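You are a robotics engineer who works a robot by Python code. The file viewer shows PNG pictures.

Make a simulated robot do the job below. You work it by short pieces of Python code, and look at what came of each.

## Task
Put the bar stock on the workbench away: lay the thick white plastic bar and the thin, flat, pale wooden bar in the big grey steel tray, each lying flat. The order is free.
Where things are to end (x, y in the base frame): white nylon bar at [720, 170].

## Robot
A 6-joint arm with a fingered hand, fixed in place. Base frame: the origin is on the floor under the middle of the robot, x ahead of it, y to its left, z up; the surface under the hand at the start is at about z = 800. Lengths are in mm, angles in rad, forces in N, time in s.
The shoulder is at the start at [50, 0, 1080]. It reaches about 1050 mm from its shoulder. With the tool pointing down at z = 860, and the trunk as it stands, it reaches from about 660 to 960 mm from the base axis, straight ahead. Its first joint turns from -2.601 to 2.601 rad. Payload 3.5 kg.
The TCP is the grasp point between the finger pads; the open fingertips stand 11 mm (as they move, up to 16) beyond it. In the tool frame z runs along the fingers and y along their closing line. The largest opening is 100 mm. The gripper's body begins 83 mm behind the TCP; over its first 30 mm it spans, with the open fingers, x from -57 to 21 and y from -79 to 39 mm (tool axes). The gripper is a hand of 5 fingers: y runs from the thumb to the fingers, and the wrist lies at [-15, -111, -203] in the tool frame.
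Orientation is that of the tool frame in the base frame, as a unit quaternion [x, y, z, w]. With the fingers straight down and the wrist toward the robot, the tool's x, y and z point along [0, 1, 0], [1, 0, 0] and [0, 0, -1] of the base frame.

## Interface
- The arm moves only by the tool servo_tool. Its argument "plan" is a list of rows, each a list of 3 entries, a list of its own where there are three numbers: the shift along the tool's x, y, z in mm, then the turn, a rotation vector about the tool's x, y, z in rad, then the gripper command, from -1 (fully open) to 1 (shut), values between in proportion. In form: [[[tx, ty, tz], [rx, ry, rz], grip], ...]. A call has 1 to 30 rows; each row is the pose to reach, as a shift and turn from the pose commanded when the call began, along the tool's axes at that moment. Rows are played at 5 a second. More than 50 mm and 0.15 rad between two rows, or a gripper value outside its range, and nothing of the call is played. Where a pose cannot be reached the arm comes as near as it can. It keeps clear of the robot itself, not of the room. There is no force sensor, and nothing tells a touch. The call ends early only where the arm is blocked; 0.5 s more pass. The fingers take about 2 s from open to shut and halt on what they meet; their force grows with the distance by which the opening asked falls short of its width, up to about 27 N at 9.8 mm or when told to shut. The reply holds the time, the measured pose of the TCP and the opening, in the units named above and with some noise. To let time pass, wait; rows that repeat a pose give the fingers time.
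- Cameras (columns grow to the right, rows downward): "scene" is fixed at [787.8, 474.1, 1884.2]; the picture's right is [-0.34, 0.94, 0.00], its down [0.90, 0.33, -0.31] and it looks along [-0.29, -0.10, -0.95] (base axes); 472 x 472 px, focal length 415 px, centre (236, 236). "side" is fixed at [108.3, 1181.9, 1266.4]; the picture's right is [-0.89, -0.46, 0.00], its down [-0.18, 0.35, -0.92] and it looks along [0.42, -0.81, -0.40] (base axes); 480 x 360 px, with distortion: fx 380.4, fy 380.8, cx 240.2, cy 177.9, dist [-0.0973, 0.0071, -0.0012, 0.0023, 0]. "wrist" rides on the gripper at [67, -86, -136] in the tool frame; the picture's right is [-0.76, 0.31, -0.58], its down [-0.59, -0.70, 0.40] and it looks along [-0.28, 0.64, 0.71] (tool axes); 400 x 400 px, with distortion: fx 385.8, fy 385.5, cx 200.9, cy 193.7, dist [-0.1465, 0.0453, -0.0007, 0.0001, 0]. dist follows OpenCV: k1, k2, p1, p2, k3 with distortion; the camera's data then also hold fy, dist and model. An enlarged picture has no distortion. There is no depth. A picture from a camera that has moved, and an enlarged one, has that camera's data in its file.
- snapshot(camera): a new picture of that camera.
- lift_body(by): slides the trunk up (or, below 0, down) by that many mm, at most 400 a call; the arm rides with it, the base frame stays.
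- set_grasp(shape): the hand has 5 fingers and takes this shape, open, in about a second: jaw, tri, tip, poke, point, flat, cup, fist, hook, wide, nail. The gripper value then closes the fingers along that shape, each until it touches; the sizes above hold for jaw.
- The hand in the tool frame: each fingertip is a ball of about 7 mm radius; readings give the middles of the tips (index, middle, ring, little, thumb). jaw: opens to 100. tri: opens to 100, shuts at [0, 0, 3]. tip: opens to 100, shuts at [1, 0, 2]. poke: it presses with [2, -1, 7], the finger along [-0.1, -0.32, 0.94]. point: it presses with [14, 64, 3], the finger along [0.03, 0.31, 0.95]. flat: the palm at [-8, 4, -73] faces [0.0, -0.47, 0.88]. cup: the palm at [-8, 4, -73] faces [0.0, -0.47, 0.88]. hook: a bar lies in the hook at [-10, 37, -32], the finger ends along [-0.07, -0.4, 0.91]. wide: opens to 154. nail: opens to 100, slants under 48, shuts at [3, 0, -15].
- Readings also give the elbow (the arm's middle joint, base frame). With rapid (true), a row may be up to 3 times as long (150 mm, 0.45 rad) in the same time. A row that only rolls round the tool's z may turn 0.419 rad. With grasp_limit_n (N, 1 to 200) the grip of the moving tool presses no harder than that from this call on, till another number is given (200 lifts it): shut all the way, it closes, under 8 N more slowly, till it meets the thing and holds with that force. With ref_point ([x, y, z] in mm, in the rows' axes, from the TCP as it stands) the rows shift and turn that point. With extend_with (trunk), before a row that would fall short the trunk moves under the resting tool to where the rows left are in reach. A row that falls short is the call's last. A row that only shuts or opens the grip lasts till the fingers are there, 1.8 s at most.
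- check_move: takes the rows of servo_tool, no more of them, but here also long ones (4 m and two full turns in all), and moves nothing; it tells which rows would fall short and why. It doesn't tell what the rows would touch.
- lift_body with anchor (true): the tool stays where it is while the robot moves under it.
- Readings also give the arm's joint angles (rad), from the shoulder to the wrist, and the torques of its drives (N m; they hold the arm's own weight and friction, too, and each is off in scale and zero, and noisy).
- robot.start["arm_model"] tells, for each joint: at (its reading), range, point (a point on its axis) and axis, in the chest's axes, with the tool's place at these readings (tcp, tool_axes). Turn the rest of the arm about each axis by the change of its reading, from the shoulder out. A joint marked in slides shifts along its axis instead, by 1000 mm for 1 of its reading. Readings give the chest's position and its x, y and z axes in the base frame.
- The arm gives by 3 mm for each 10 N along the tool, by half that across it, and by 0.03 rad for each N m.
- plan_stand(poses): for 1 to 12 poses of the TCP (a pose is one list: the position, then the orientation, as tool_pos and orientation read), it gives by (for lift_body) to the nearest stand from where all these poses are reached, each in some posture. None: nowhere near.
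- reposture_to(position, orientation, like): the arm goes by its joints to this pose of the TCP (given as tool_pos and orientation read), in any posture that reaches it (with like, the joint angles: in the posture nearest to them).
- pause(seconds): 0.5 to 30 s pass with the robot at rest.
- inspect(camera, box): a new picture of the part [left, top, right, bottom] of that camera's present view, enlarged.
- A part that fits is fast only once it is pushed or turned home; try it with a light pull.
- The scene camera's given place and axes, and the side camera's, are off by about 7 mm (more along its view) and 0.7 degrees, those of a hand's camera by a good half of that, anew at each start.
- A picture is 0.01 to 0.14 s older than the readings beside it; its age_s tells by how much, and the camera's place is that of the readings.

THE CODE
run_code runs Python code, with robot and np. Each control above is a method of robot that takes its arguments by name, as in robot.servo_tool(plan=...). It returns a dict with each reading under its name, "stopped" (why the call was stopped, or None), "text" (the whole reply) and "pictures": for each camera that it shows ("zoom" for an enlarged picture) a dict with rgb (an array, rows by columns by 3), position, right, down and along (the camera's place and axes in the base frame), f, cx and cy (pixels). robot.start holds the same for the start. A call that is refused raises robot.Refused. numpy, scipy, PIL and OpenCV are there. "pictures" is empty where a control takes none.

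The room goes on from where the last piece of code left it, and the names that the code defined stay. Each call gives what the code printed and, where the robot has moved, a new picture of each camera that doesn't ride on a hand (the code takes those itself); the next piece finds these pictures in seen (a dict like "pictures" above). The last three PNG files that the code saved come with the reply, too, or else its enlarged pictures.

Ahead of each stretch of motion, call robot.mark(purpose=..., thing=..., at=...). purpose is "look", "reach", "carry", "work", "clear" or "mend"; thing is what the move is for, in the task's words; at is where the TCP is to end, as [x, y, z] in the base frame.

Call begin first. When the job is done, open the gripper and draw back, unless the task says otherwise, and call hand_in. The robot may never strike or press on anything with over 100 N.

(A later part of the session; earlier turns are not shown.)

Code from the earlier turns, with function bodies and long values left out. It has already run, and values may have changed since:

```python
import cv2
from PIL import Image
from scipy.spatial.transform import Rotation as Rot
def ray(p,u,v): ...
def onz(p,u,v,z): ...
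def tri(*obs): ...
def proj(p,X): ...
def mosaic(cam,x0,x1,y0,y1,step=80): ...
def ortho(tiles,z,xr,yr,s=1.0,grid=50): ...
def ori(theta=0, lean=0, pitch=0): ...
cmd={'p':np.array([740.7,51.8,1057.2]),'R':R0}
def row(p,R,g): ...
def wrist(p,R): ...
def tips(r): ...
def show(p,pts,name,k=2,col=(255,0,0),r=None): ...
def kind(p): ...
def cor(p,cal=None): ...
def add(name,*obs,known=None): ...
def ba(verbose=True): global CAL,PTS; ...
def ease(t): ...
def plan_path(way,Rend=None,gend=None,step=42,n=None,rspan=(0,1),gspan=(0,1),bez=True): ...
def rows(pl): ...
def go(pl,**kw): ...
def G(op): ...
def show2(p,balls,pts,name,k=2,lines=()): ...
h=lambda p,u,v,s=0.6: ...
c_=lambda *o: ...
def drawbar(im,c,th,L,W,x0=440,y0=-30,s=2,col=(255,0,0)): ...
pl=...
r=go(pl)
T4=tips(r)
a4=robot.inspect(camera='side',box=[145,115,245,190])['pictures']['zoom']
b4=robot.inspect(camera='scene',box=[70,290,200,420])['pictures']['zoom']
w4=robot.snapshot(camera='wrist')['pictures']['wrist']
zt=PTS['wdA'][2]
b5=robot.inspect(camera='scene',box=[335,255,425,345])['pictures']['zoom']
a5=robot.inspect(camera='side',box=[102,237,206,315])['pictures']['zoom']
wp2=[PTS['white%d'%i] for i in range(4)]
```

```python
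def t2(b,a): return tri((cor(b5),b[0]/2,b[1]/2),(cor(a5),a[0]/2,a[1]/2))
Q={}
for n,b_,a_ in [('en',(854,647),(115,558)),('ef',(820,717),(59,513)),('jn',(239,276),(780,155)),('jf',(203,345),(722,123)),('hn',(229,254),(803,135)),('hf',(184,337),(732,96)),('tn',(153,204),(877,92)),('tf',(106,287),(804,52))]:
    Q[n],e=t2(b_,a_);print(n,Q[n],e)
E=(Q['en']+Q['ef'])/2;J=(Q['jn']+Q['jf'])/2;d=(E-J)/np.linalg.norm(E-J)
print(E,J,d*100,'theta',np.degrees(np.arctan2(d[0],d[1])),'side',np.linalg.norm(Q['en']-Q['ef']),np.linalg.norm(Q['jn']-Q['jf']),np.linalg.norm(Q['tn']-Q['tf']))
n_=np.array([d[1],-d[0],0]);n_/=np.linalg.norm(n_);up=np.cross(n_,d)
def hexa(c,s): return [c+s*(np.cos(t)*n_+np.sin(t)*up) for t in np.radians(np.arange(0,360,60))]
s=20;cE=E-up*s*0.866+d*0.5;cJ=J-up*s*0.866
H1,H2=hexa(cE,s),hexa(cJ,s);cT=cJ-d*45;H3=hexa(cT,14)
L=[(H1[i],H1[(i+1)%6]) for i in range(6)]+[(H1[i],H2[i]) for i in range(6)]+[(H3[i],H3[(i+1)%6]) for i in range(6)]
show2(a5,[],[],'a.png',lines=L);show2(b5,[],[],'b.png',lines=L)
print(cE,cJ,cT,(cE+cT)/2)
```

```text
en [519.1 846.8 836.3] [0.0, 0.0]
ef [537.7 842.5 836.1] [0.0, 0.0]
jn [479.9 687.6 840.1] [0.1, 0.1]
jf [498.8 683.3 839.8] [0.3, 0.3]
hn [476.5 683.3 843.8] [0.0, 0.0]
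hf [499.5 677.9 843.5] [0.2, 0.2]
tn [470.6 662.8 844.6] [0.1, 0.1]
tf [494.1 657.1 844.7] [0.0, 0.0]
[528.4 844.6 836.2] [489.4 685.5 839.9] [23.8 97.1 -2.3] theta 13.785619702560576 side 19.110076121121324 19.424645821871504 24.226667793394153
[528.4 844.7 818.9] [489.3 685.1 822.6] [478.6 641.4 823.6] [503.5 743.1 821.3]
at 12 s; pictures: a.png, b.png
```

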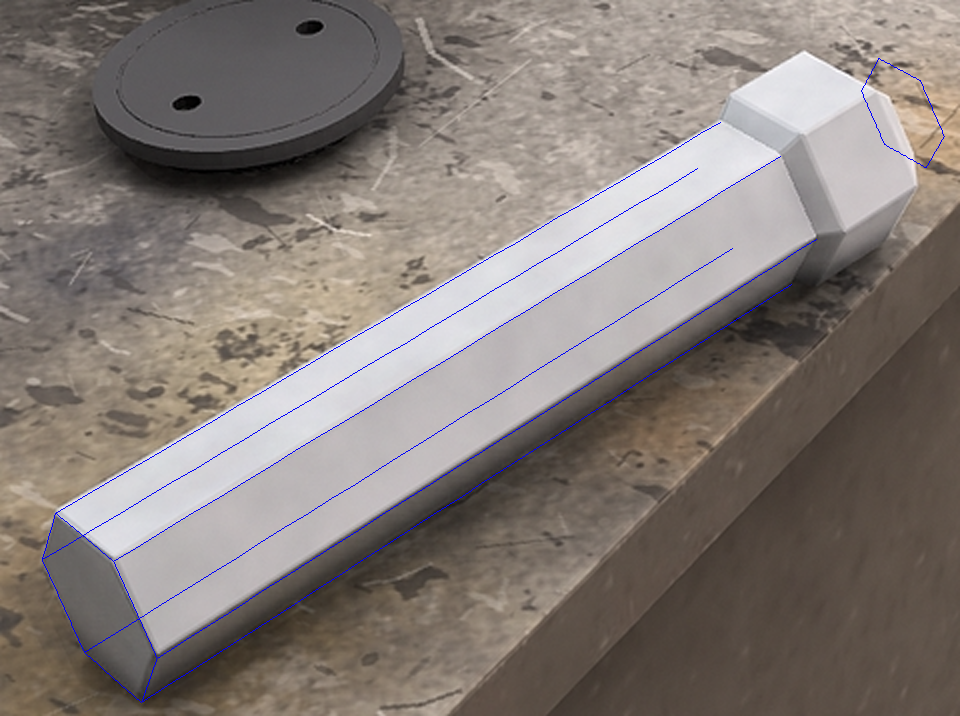

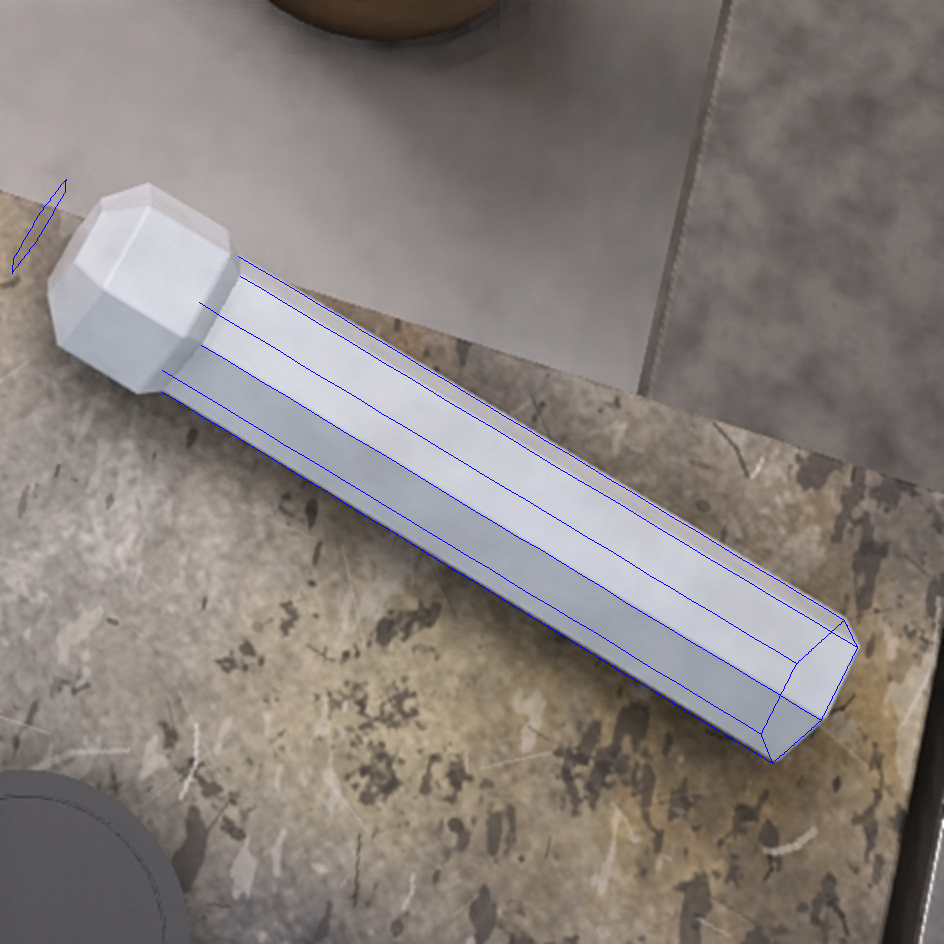

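```python
cW=np.array([503.7,744.0,821.3]);RW=ori(13.8,9)
pl=plan_path([[817,200,950],[700,300,1000],[520,600,990],[503.7,735,960],[503.7,744,878]],RW,G(72),step=46,rspan=(0.15,0.9),gspan=(0.15,0.8))
for p,R,g in pl: print(p,round(g,2))
ck=robot.check_move(plan=rows(pl)+[row([503.7,744,815],RW,0)])['text'];print(ck)
if ck.startswith('every row'):
    robot.mark(purpose='reach',thing='thick white plastic bar',at=[503.7,744,816.5])
    r=go(pl);T6=tips(r)
    a6=robot.inspect(camera='side',box=[100,200,240,315])['pictures']['zoom']
    b6=robot.inspect(camera='scene',box=[335,250,425,340])['pictures']['zoom']
    w6=robot.snapshot(camera='wrist')['pictures']['wrist']
    L6=[(H1[i],H2[i]) for i in (1,2,3)]+[(H1[i],H1[(i+1)%6]) for i in range(6)]
    show2(a6,T6[[0,1,4]],[],'a.png');show2(b6,T6[[0,1,4]],[],'b.png');show2(w6,T6[[0,1,4]],[PTS['d1'],PTS['d2']],'c.png',lines=L6)
```

```text
[816.1 200.8 859.5] 1.0
[808.5 208.1 886.6] 1.0
[787.5 230.8 917.2] 1.0
[762.6 260.5 937.3] 0.93
[737.1 293.4 951. ] 0.8
[711.9 327.9 960.5] 0.66
[687.4 363.6 967. ] 0.53
[663.5 400.1 971.3] 0.39
[640.5 437.3 973.6] 0.26
[618.3 475.1 974.2] 0.12
[597.1 513.4 973.2] -0.01
[576.8 552.1 970.4] -0.14
[557.7 591.2 965.5] -0.28
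[540.1 630.6 958.1] -0.41
[524.4 669.9 946.9] -0.44
[511.7 707.8 929.2] -0.44
[505.5 731.9 908. ] -0.44
[503.8 741.9 888.7] -0.44
[503.7 744.  878. ] -0.44
every row is in reach
fingertips at the last pose, as now bent (base frame): [[514.0, 751.0, 815.0], [507.0, 735.0, 810.0], [480.0, 719.0, 852.0], [479.0, 709.0, 858.0], [496.0, 746.0, 812.0]]
time: 16.5
tool_pos: [504.1, 742.5, 877.7]
orientation: [0.784, 0.616, 0.062, -0.046]
opening: 72.0
shape: tri
fingertips: [[9.2, 43.0, 3.8], [-9.3, 43.8, 3.6], [-24.0, -16.5, -40.8], [-33.5, -15.9, -49.3], [0.1, -44.5, 2.9]]
joint angles: [-1.136, 1.567, 0.0, 0.318, -0.628, -1.326, 1.51]
joint torques: [-0.8, 22.36, -0.23, -0.36, -0.38, 0.32, 0.39]
elbow: [342.1, 632.1, 1077.6]
joints allow a turn about the tool's z of: [0.175, -2.269]
trunk travel left (down, up): [-575.0, 135.0]
chest position: [-1.3, 2.7, 1080.8]
chest axes: [[1.0, 0.0001, 0.001], [-0.0001, 1.0, -0.0023], [-0.001, 0.0023, 1.0]]
cmd [503.7 744.  878. ] err [ 0.4 -1.5 -0.3] [-0.2 -0.2  0.1]
at 17 s; pictures: scene, side, a.png, b.png, c.png
```

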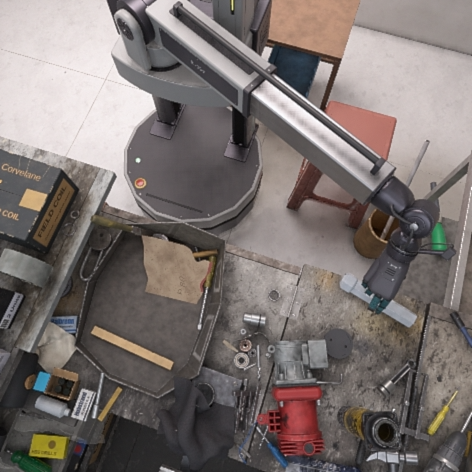

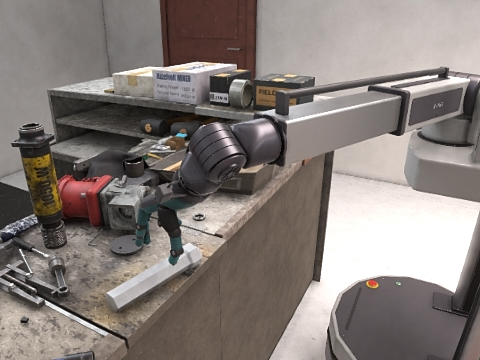

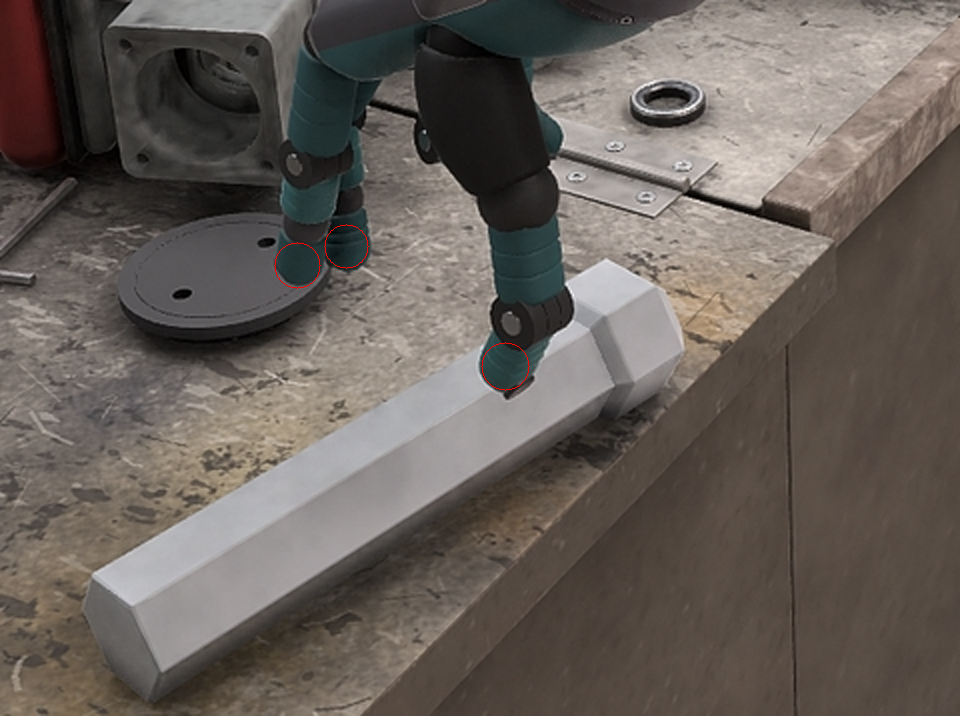

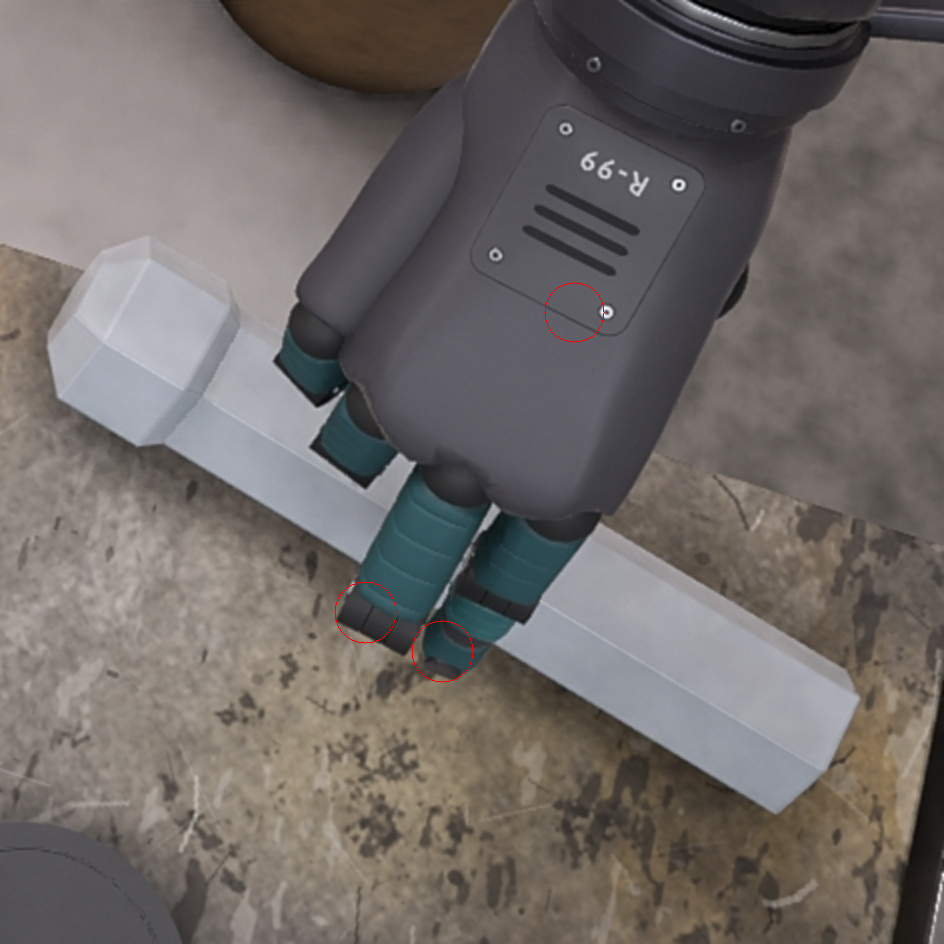

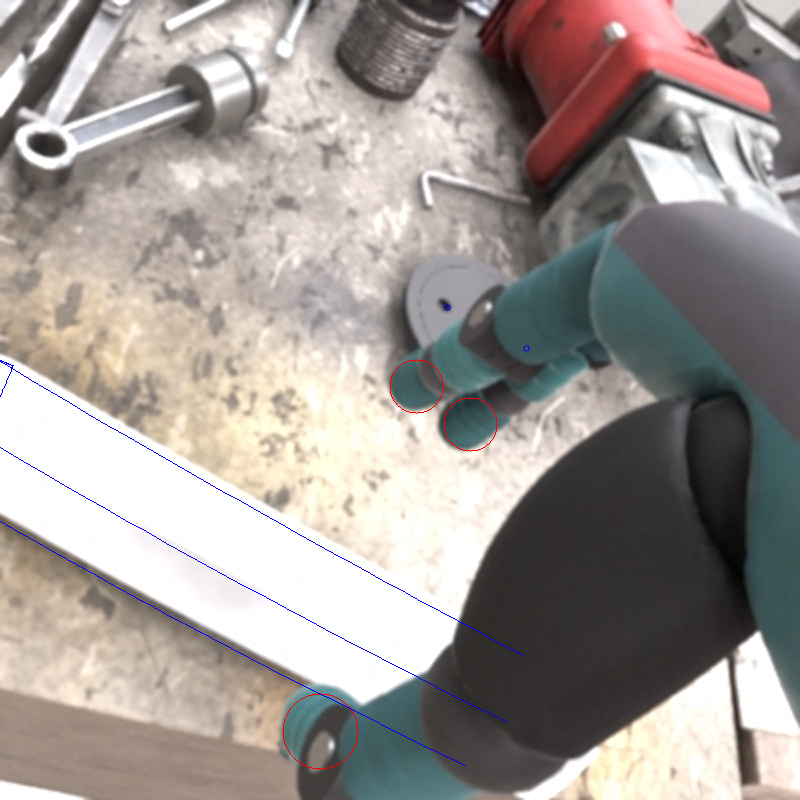

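```python
robot.mark(purpose='reach',thing='thick white plastic bar',at=[504.2,744,816])
pl=plan_path([[503.9,744.6,850],[503.9,744.8,816.0]],RW,G(58),n=6,gspan=(0,1))
pl.append((pl[-1][0],RW,1.0))
r=go(pl,grasp_limit_n=25);T7=tips(r);r7=r;print(T7)
a7=robot.inspect(camera='side',box=[100,225,220,315])['pictures']['zoom']
b7=robot.inspect(camera='scene',box=[335,250,425,340])['pictures']['zoom']
w7=robot.snapshot(camera='wrist')['pictures']['wrist']
show2(a7,T7[[0,1,4]],[],'a.png',lines=L6);show2(b7,T7[[0,1,4]],[],'b.png',lines=L6);show2(w7,T7[[0,1,4]],[],'c.png',lines=L6)
```

```text
time: 20.6
tool_pos: [502.8, 744.0, 815.2]
orientation: [0.784, 0.616, 0.062, -0.045]
opening: 28.4
shape: tri
fingertips: [[9.2, 24.3, 3.7], [-9.3, 19.4, 4.4], [-23.2, -19.1, -51.0], [-32.6, -17.8, -60.4], [-0.4, -22.0, 2.8]]
joint angles: [-1.138, 1.489, 0.0, 0.321, -0.641, -1.264, 1.559]
joint torques: [-0.32, 24.19, -0.11, -2.76, -0.6, 0.25, 0.41]
elbow: [343.3, 633.7, 1022.3]
joints allow a turn about the tool's z of: [0.0, -2.269]
trunk travel left (down, up): [-575.0, 135.0]
chest position: [-1.2, 2.9, 1080.8]
chest axes: [[1.0, 0.0, 0.0009], [0.0, 1.0, -0.0025], [-0.0009, 0.0025, 1.0]]
cmd [503.9 744.8 816. ] err [-1.1 -0.8 -0.8] [-0.3 -0.3  0.1]
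[[528.7 747.6 813.1]
 [519.7 731.1 809.5]
 [476.7 718.8 861.9]
 [475.4 708.  869.8]
 [481.5 749.2 812.2]]
at 21 s; pictures: scene, side, a.png, b.png, c.png
```

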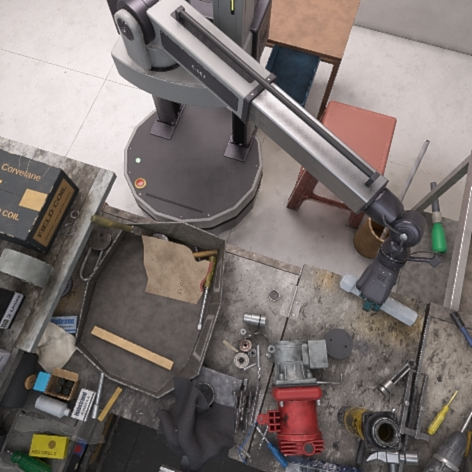

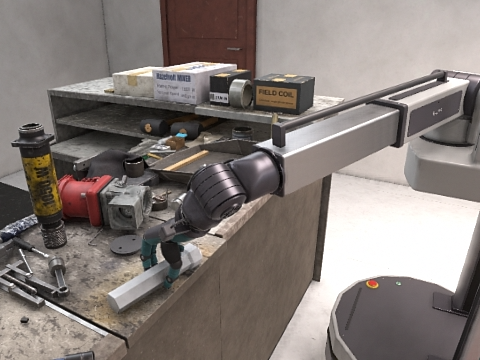

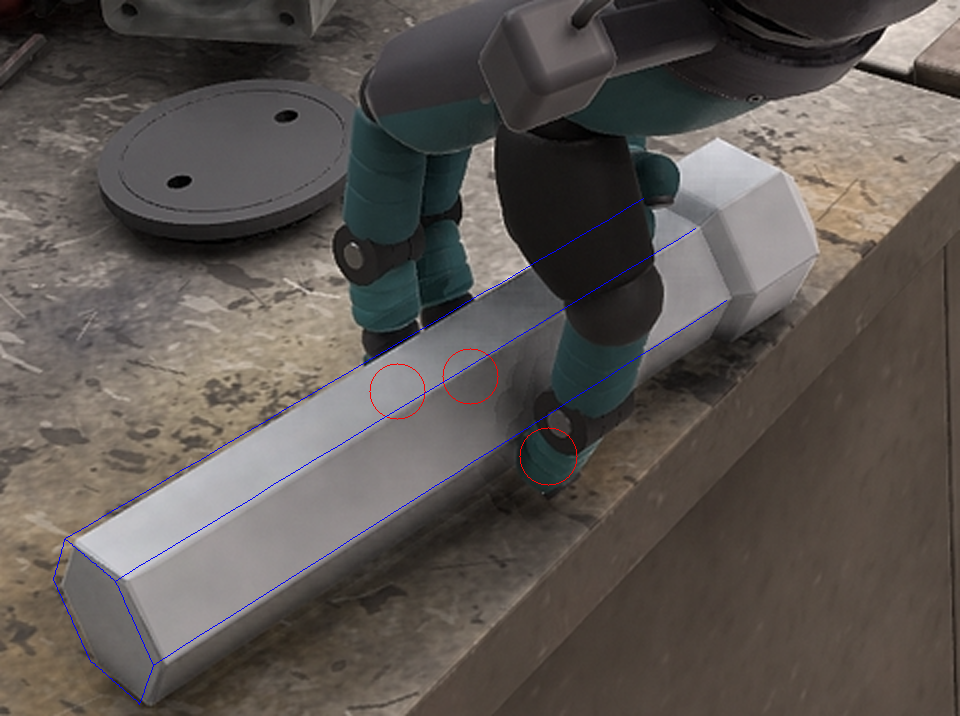

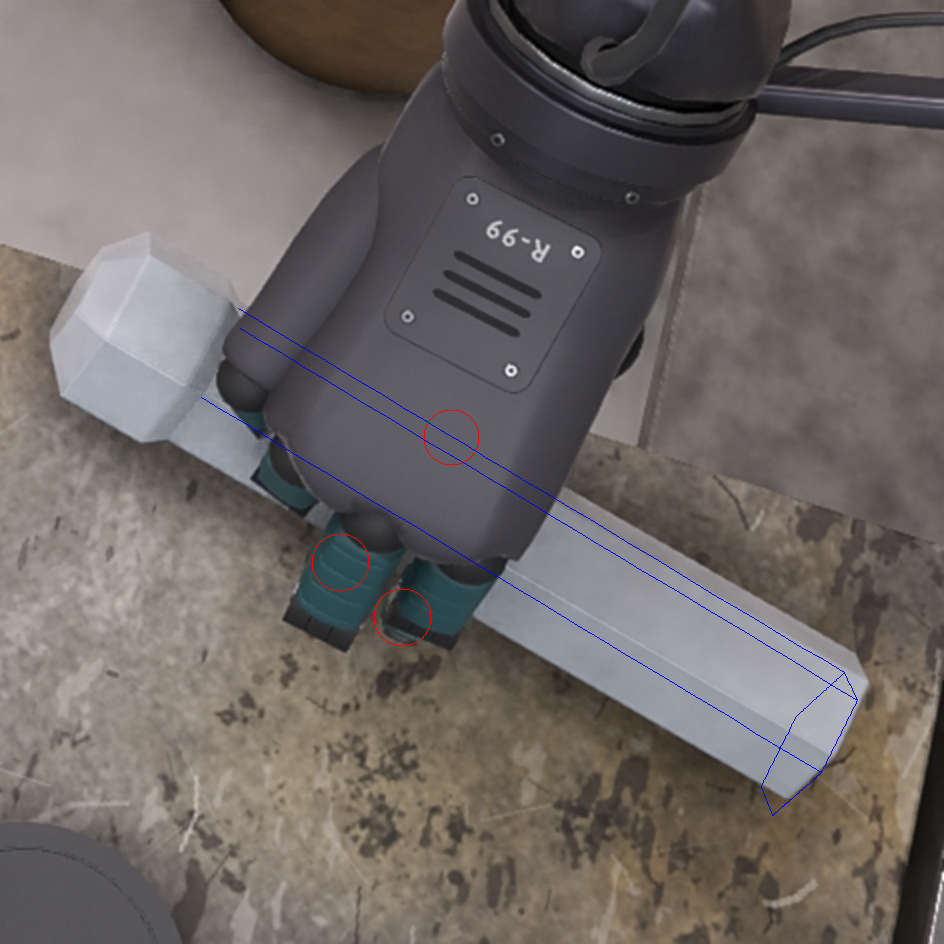

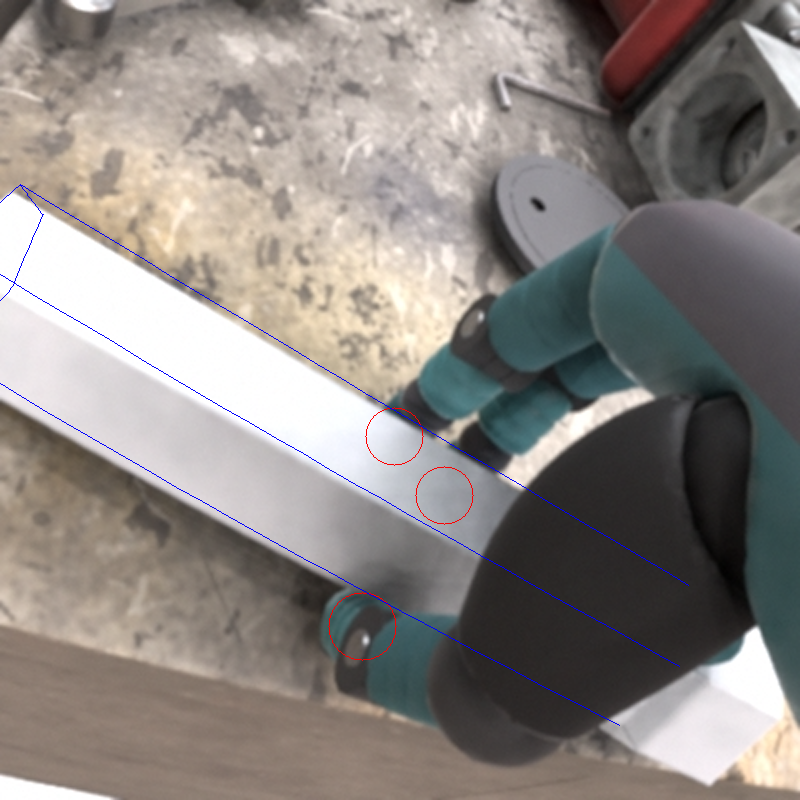

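```python
RP=ori(21,9)
pl=plan_path([[503.9,744.8,930],[500,700,985],[540,430,985],[712,195,965],[718.5,167.5,915],[718.5,167.5,842]],RP,step=38,rspan=(0.2,0.9))
for p,R,g in pl: print(p,'head',p+R.apply([-96,0,10]),'end',p+R.apply([104,0,-20]))
ck=robot.check_move(plan=rows(pl)+[row([718.5,167.5,816],RP,1)])['text'];print(len(pl),ck)
if ck.startswith('every row'):
    robot.mark(purpose='carry',thing='thick white plastic bar',at=[718.5,167.5,817])
    r=go(pl);T8=tips(r);r8=r
    a8=robot.inspect(camera='side',box=[165,110,275,192])['pictures']['zoom']
    b8=robot.inspect(camera='scene',box=[70,240,200,370])['pictures']['zoom']
    w8=robot.snapshot(camera='wrist')['pictures']['wrist']
    def carried(X,ra,rb): return np.array(rb['tool_pos'])+(Rot.from_quat(rb['orientation'])*Rot.from_quat(ra['orientation']).inv()).apply(np.array(X)-ra['tool_pos'])
    L8=[(carried(A,r7,r8),carried(B,r7,r8)) for A,B in L6]
    show2(a8,T8[[0,1,4]],[],'a.png',lines=L8);show2(b8,T8[[0,1,4]],[],'b.png',lines=L8);show2(w8,T8[[0,1,4]],[],'c.png',lines=L8)
```

```text
[503.9 744.6 828.2] head [481.6 654.  803.3] end [527.6 841.3 864.3]
[503.9 741.9 852.5] head [481.6 651.4 827.6] end [527.6 838.7 888.6]
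[504.9 729.4 886.8] head [482.6 638.9 861.9] end [528.6 826.2 922.8]
[508.3 705.2 913.9] head [486.  614.6 889. ] end [532.  801.9 949.9]
[514.3 674.1 932.2] head [492.  583.5 907.3] end [538.  770.8 968.2]
[522.2 640.4 944.4] head [499.8 549.9 919.5] end [546.  737.1 980.4]
[531.4 605.9 952.6] head [508.6 515.5 927.7] end [555.7 702.5 988.6]
[541.6 571.1 958.1] head [518.2 480.8 933.2] end [566.7 667.5 994.1]
[552.8 536.3 961.6] head [528.5 446.3 936.7] end [578.8 632.5 997.6]
[564.8 501.7 963.5] head [539.5 411.9 938.6] end [591.8 597.5 999.5]
[577.5 467.3 964. ] head [551.1 377.8 939.1] end [ 605.7  562.8 1000. ]
[590.8 433.1 963.4] head [563.3 344.  938.5] end [620.3 528.2 999.4]
[604.8 399.2 961.6] head [576.  310.5 936.7] end [635.5 493.9 997.6]
[619.3 365.6 958.7] head [589.4 277.3 933.8] end [651.2 460.  994.7]
[634.3 332.4 954.4] head [603.4 244.4 929.5] end [667.3 426.4 990.5]
[649.8 299.6 948.7] head [618.  212.  923.8] end [683.8 393.3 984.7]
[665.7 267.5 941.1] head [633.2 180.1 916.2] end [700.5 360.8 977.1]
[681.8 236.2 930.7] head [648.7 149.  905.9] end [717.2 329.3 966.8]
[697.7 206.6 916.1] head [664.3 119.5 891.2] end [733.3 299.5 952.1]
[711.4 181.4 893.5] head [678.   94.3 868.6] end [747.1 274.4 929.5]
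[717.3 170.2 869.3] head [683.9  83.2 844.4] end [753.  263.2 905.3]
[718.4 167.7 851.2] head [685.   80.7 826.3] end [754.1 260.7 887.2]
[718.5 167.5 842. ] head [685.1  80.4 817.1] end [754.2 260.5 878. ]
23 every row is in reach
fingertips at the last pose, as now bent (base frame): [[745.0, 168.0, 813.0], [734.0, 153.0, 811.0], [690.0, 146.0, 863.0], [687.0, 136.0, 870.0], [698.0, 176.0, 813.0]]
time: 26.2
tool_pos: [718.6, 166.7, 842.4]
orientation: [0.82, 0.566, 0.066, -0.045]
opening: 27.4
shape: tri
fingertips: [[8.5, 23.7, 4.0], [-10.3, 19.0, 3.8], [-23.7, -19.2, -54.9], [-31.2, -16.5, -62.6], [0.8, -21.6, 2.3]]
joint angles: [-0.284, 1.503, 0.0, 0.093, -0.337, -0.915, 0.827]
joint torques: [0.24, 17.98, -0.15, -2.05, -0.13, 1.05, 0.53]
elbow: [503.5, 131.5, 1048.6]
joints allow a turn about the tool's z of: [1.92, -3.142]
trunk travel left (down, up): [-575.0, 135.0]
chest position: [0.1, 0.9, 1079.8]
chest axes: [[1.0, 0.0, 0.0004], [0.0, 1.0, -0.0011], [-0.0004, 0.0011, 1.0]]
cmd [718.5 167.5 842. ] err [ 0.1 -0.8  0.4] [ 0.1 -0.1  0.2]
at 26 s; pictures: scene, side, a.png, b.png, c.png
```

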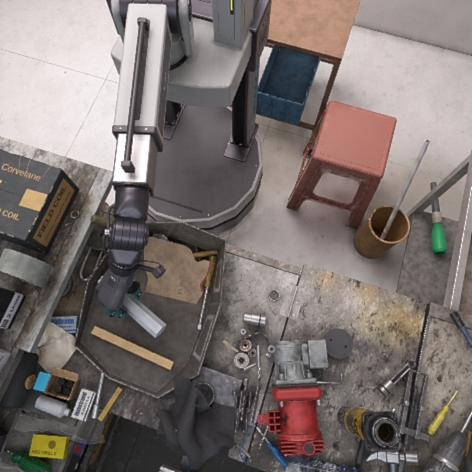

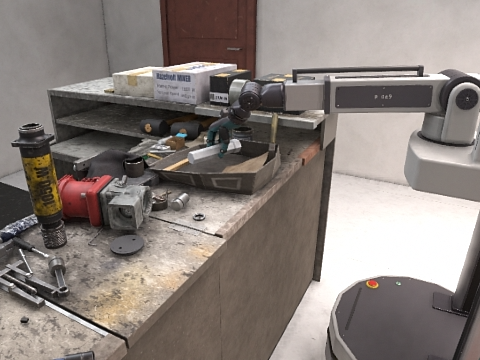

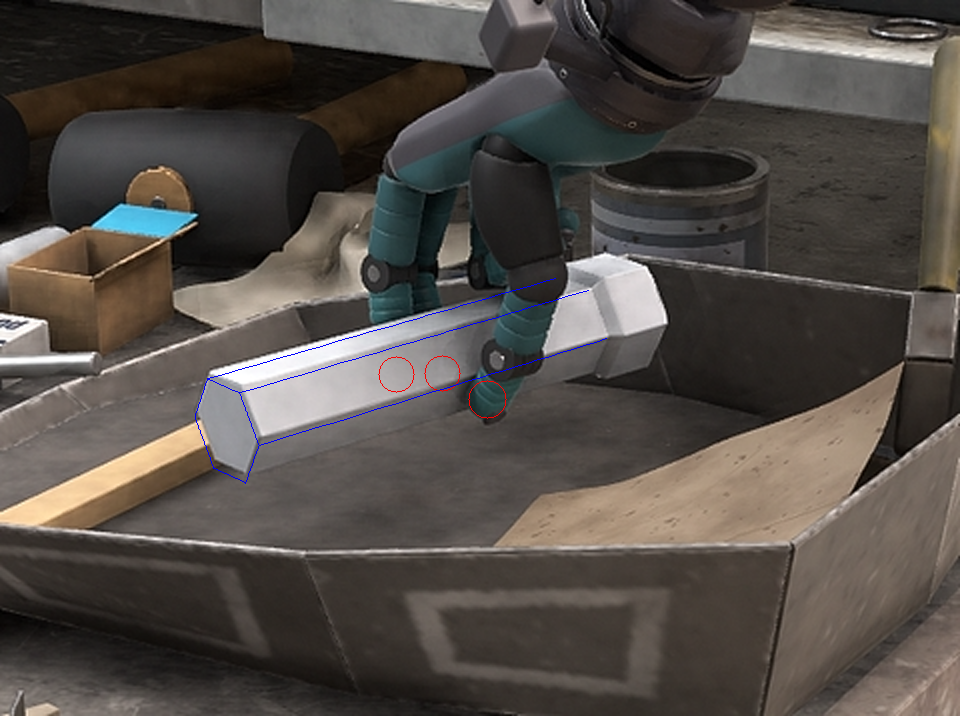

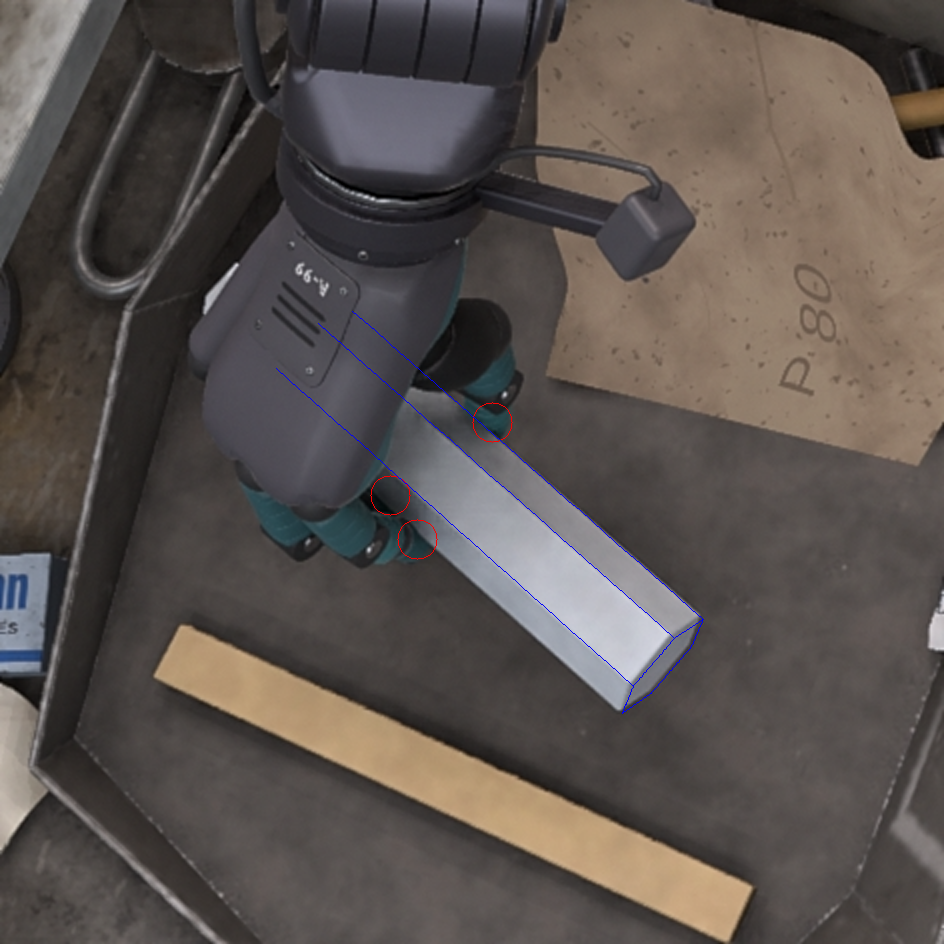

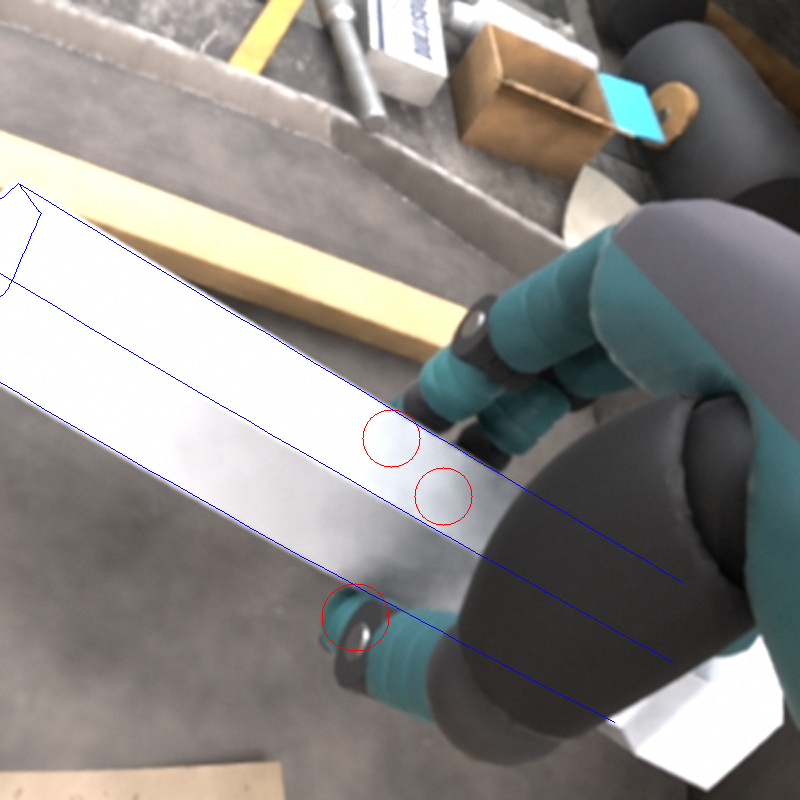

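```python
robot.mark(purpose='carry',thing='thick white plastic bar',at=[718.5,167.8,816.3])
pl=plan_path([[718.4,168.4,816.0]],n=6)
r=go(pl);print(tips(r))
robot.mark(purpose='clear',thing='thick white plastic bar',at=[718.5,167.8,816.3])
r=go([(cmd['p'],cmd['R'],G(55))]);T9=tips(r);r9=r
a9=robot.inspect(camera='side',box=[165,110,275,192])['pictures']['zoom']
b9=robot.inspect(camera='scene',box=[70,240,200,370])['pictures']['zoom']
w9=robot.snapshot(camera='wrist')['pictures']['wrist']
L9=[(carried(A,r7,r9),carried(B,r7,r9)) for A,B in L6]
show2(a9,T9[[0,1,4]],[],'a.png',lines=L9);show2(b9,T9[[0,1,4]],[],'b.png',lines=L9);show2(w9,T9[[0,1,4]],[],'c.png',lines=L9)
```

```text
time: 27.7
tool_pos: [718.9, 167.7, 817.2]
orientation: [0.82, 0.566, 0.066, -0.045]
opening: 27.4
shape: tri
fingertips: [[8.3, 22.6, 3.4], [-8.4, 19.9, 4.4], [-23.7, -19.2, -54.9], [-31.2, -16.5, -62.6], [0.8, -21.6, 2.3]]
joint angles: [-0.288, 1.457, 0.0, 0.096, -0.353, -0.873, 0.85]
joint torques: [-0.69, 17.03, 0.01, -2.64, 0.06, 0.92, 0.5]
elbow: [504.5, 133.2, 1024.8]
joints allow a turn about the tool's z of: [2.094, -3.142]
trunk travel left (down, up): [-575.0, 135.0]
chest position: [-0.0, 0.9, 1079.8]
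chest axes: [[1.0, 0.0, 0.0005], [0.0, 1.0, -0.0011], [-0.0005, 0.0011, 1.0]]
cmd [718.4 168.4 816. ] err [ 0.5 -0.7  1.2] [ 0.1 -0.1  0.2]
[[743.1 167.9 815.2]
 [734.8 153.5 811.5]
 [689.5 144.5 867.6]
 [689.  135.4 874. ]
 [699.1 176.4 815. ]]
time: 29.4
tool_pos: [718.7, 167.1, 818.1]
orientation: [0.82, 0.566, 0.066, -0.044]
opening: 55.0
shape: tri
fingertips: [[8.9, 34.6, 4.4], [-8.2, 34.4, 3.8], [-24.0, -16.8, -41.2], [-33.0, -17.1, -50.0], [0.1, -35.3, 3.0]]
joint angles: [-0.288, 1.459, 0.0, 0.096, -0.353, -0.874, 0.85]
joint torques: [-0.59, 13.84, -0.52, -2.81, 0.07, 0.31, 0.45]
elbow: [501.3, 133.3, 1024.8]
joints allow a turn about the tool's z of: [2.094, -3.142]
trunk travel left (down, up): [-575.0, 135.0]
chest position: [-0.4, 0.9, 1079.9]
chest axes: [[1.0, 0.0, 0.0009], [0.0, 1.0, -0.001], [-0.0009, 0.001, 1.0]]
cmd [718.4 168.4 816. ] err [ 0.3 -1.3  2.1] [ 0.  -0.2  0.2]
at 29 s; pictures: scene, side, a.png, b.png, c.png
```

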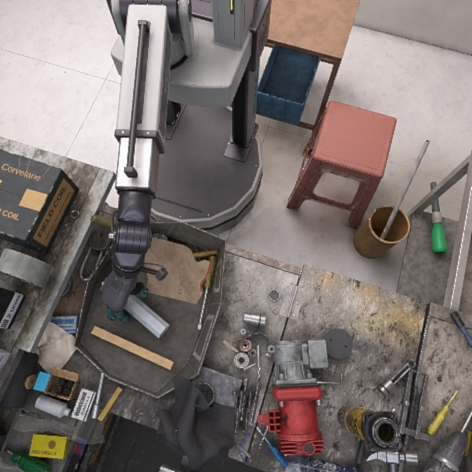

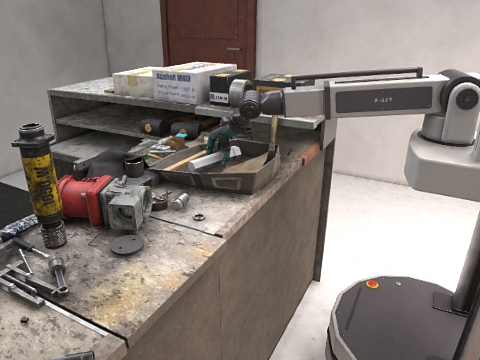

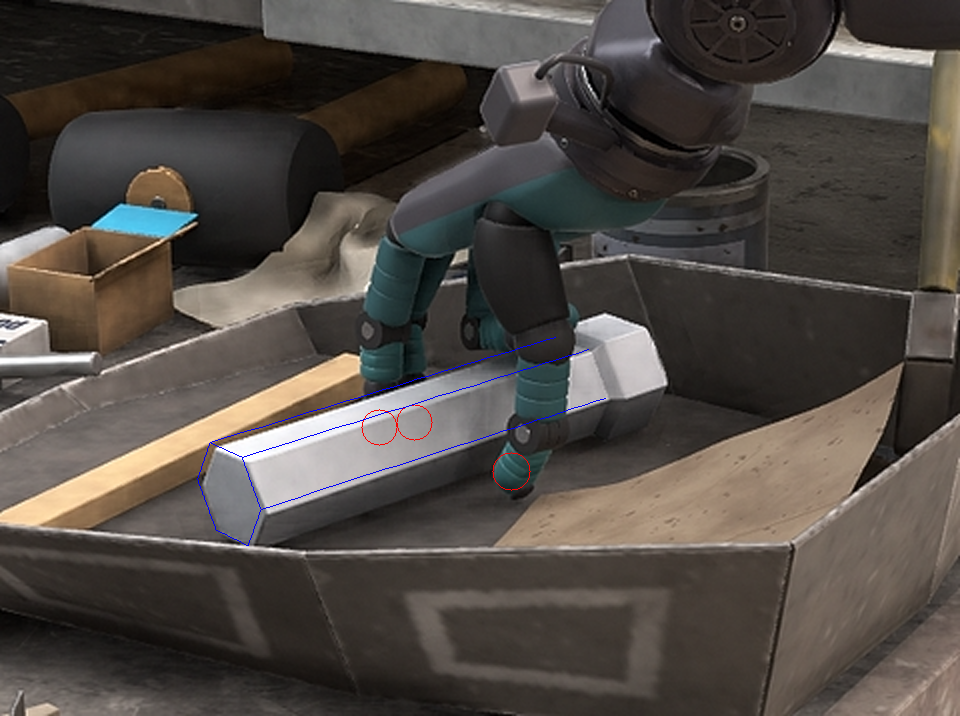

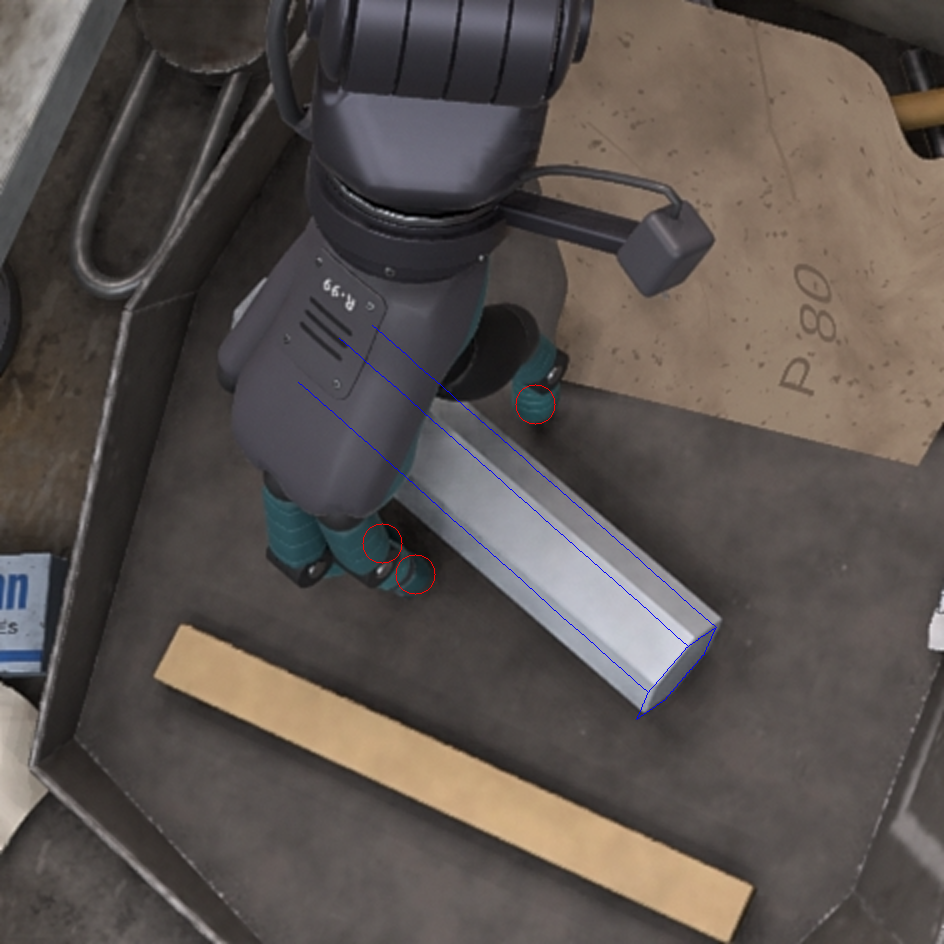

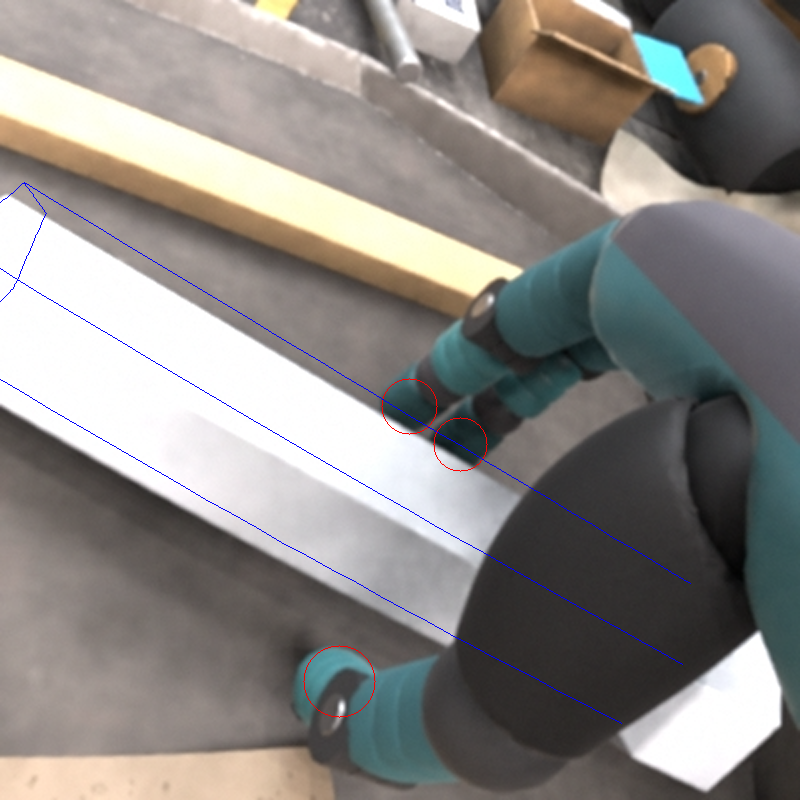

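```python
pl=plan_path([[718.4,168.4,900],[715,172,960],[655,240,1005]],ori(15,0),-1.0,step=40,rspan=(0.3,1),gspan=(0.15,0.9))
ck=robot.check_move(plan=rows(pl))['text'];print(len(pl),ck)
if ck.startswith('every row'):
    robot.mark(purpose='clear',thing='thick white plastic bar',at=[655,240,1005])
    r=go(pl)
    aF=robot.inspect(camera='side',box=[165,110,275,192])['pictures']['zoom']
    bF=robot.inspect(camera='scene',box=[70,255,200,385])['pictures']['zoom']
    show2(aF,[],[],'a.png');show2(bF,[],[[720,170,840]],'b.png')
    now=robot.snapshot(camera='scene')['pictures']['scene']['rgb'];st=robot.start['pictures']['scene']['rgb']
    df=np.clip(np.abs(cv2.GaussianBlur(now,(3,3),0).astype(int)-cv2.GaussianBlur(st,(3,3),0))*3,0,255).astype(np.uint8)
    Image.fromarray(cv2.resize(df,None,fx=2,fy=2)).save('c.png')
```

```text
9 every row is in reach
fingertips at the last pose, as now bent (base frame): [[691.0, 239.0, 1001.0], [686.0, 223.0, 1001.0], [633.0, 221.0, 1046.0], [631.0, 212.0, 1055.0], [620.0, 249.0, 1002.0]]
time: 31.8
tool_pos: [655.7, 240.4, 1006.4]
orientation: [0.793, 0.61, -0.001, 0.0]
opening: 99.8
shape: tri
fingertips: [[8.8, 54.7, 0.4], [-8.7, 56.6, 4.1], [-23.7, -15.1, -39.8], [-32.2, -16.2, -49.1], [0.2, -58.5, 2.6]]
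joint angles: [-0.475, 1.799, 0.0, 0.091, -0.431, -1.316, 0.74]
joint torques: [0.14, 15.52, -0.06, 6.48, -0.13, 0.58, 0.4]
elbow: [458.1, 209.9, 1188.4]
joints allow a turn about the tool's z of: [1.222, -1.571]
trunk travel left (down, up): [-575.0, 135.0]
chest position: [-0.3, 1.1, 1079.8]
chest axes: [[1.0, 0.0, 0.0007], [0.0, 1.0, -0.0012], [-0.0007, 0.0012, 1.0]]
cmd [ 655.  240. 1005.] err [0.7 0.4 1.4] [-0.1  0.1  0.1]
at 32 s; pictures: scene, side, a.png, b.png, c.png
```

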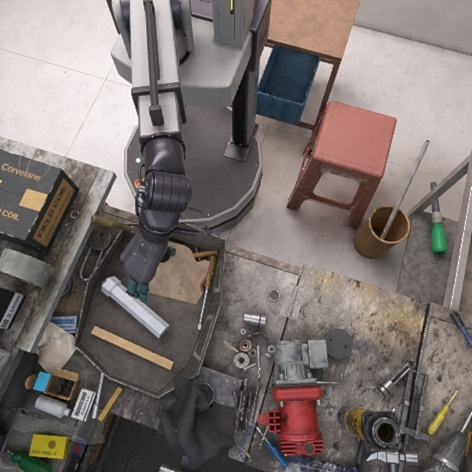

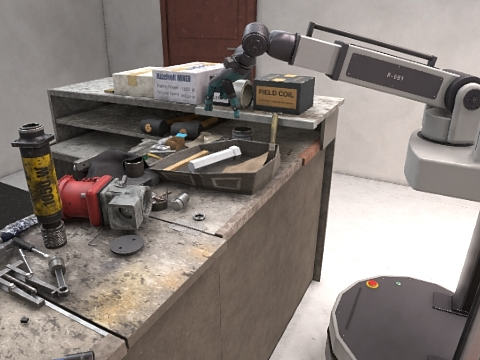

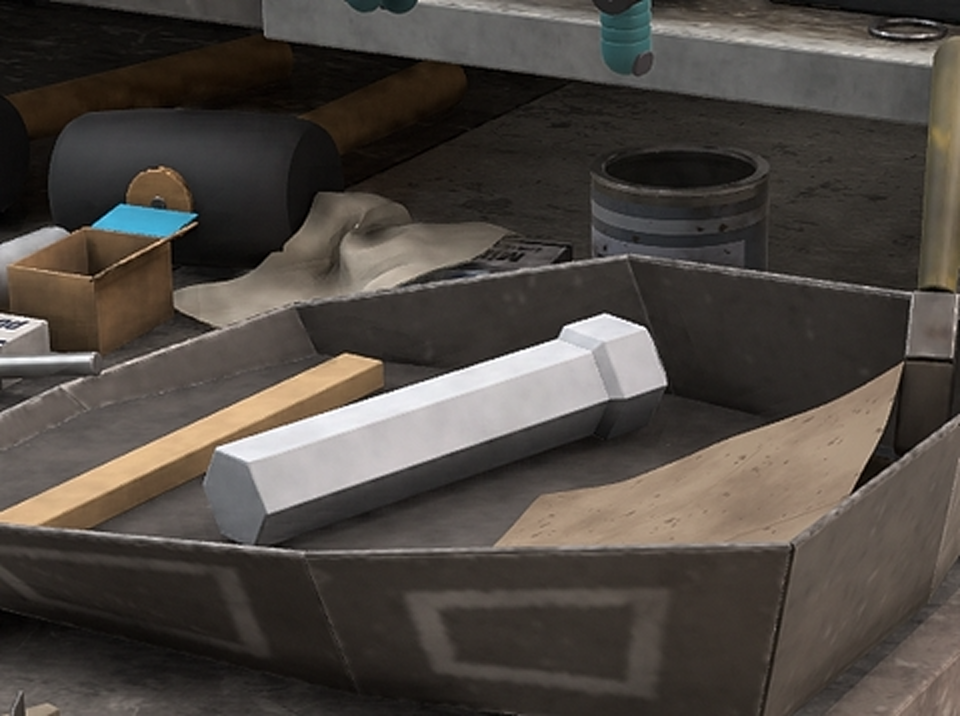

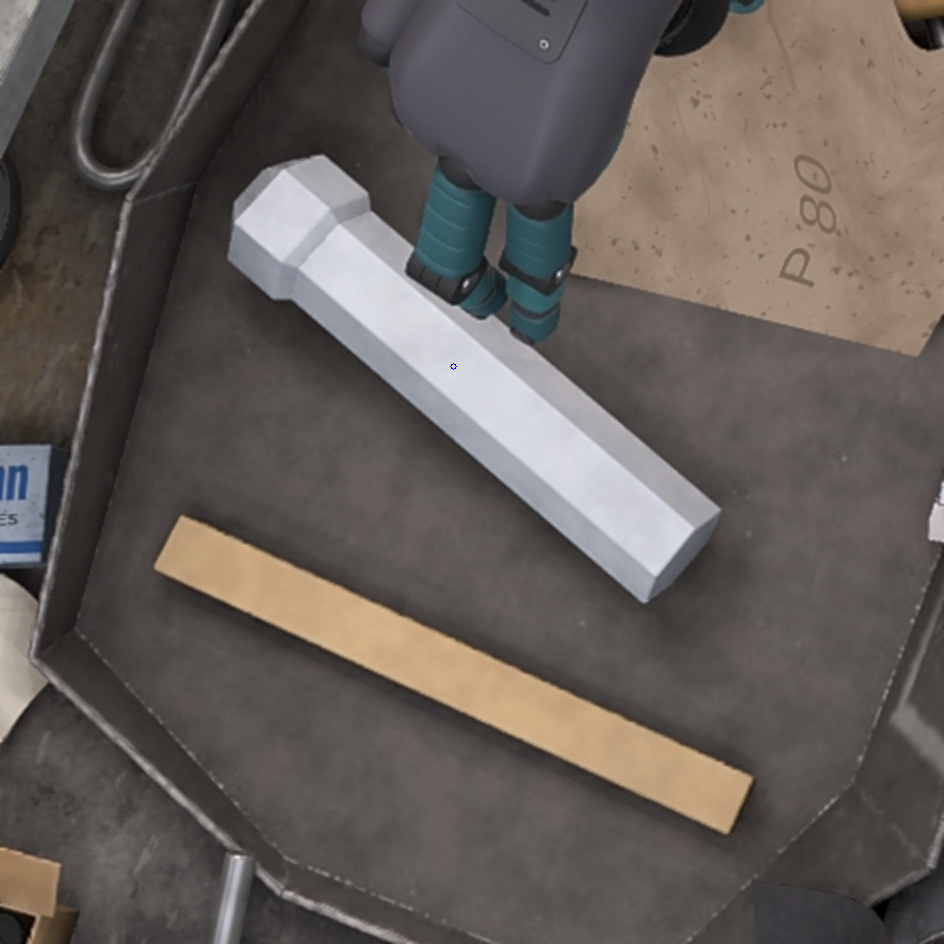

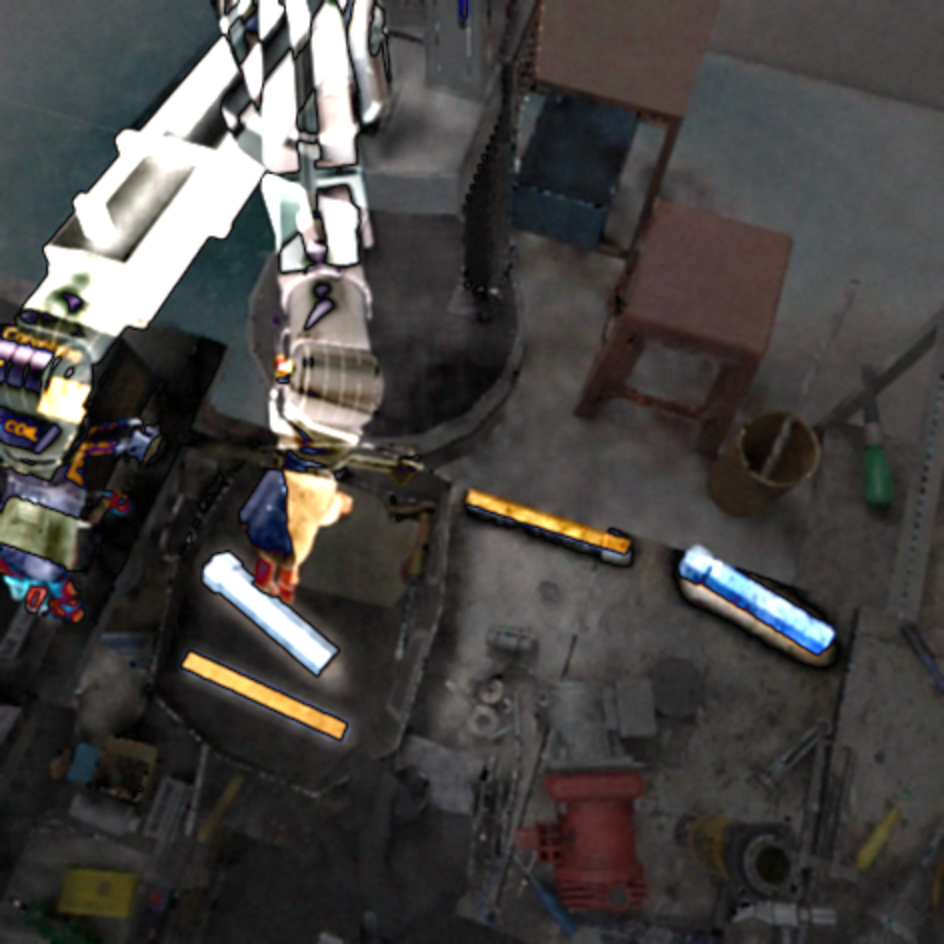

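```python
tt=lambda b,a: tri((cor(bF),b[0]/2,b[1]/2),(cor(aF),a[0]/2,a[1]/2))[0]
E=(tt((695,530),(247,461))+tt((655,576),(218,448)))/2
J=(tt((340,223),(593,351))+tt((300,268),(559,339)))/2
d=(E-J)/np.linalg.norm(E-J);print(E,J,'centre',E-d*99,'tilt',np.degrees(np.arcsin(d[2])))
print('wood',tt((154,566),(346,353)),tt((181,516),(383,361)))
```

```text
[753.6 265.2 838.6] [696.4 110.  841.9] centre [719.4 172.4 840.6] tilt -1.1577516262085292
wood [815.3  91.4 813.5] [796.6  93.  813.4]
at 32 s; pictures: none, as the robot has not moved
```

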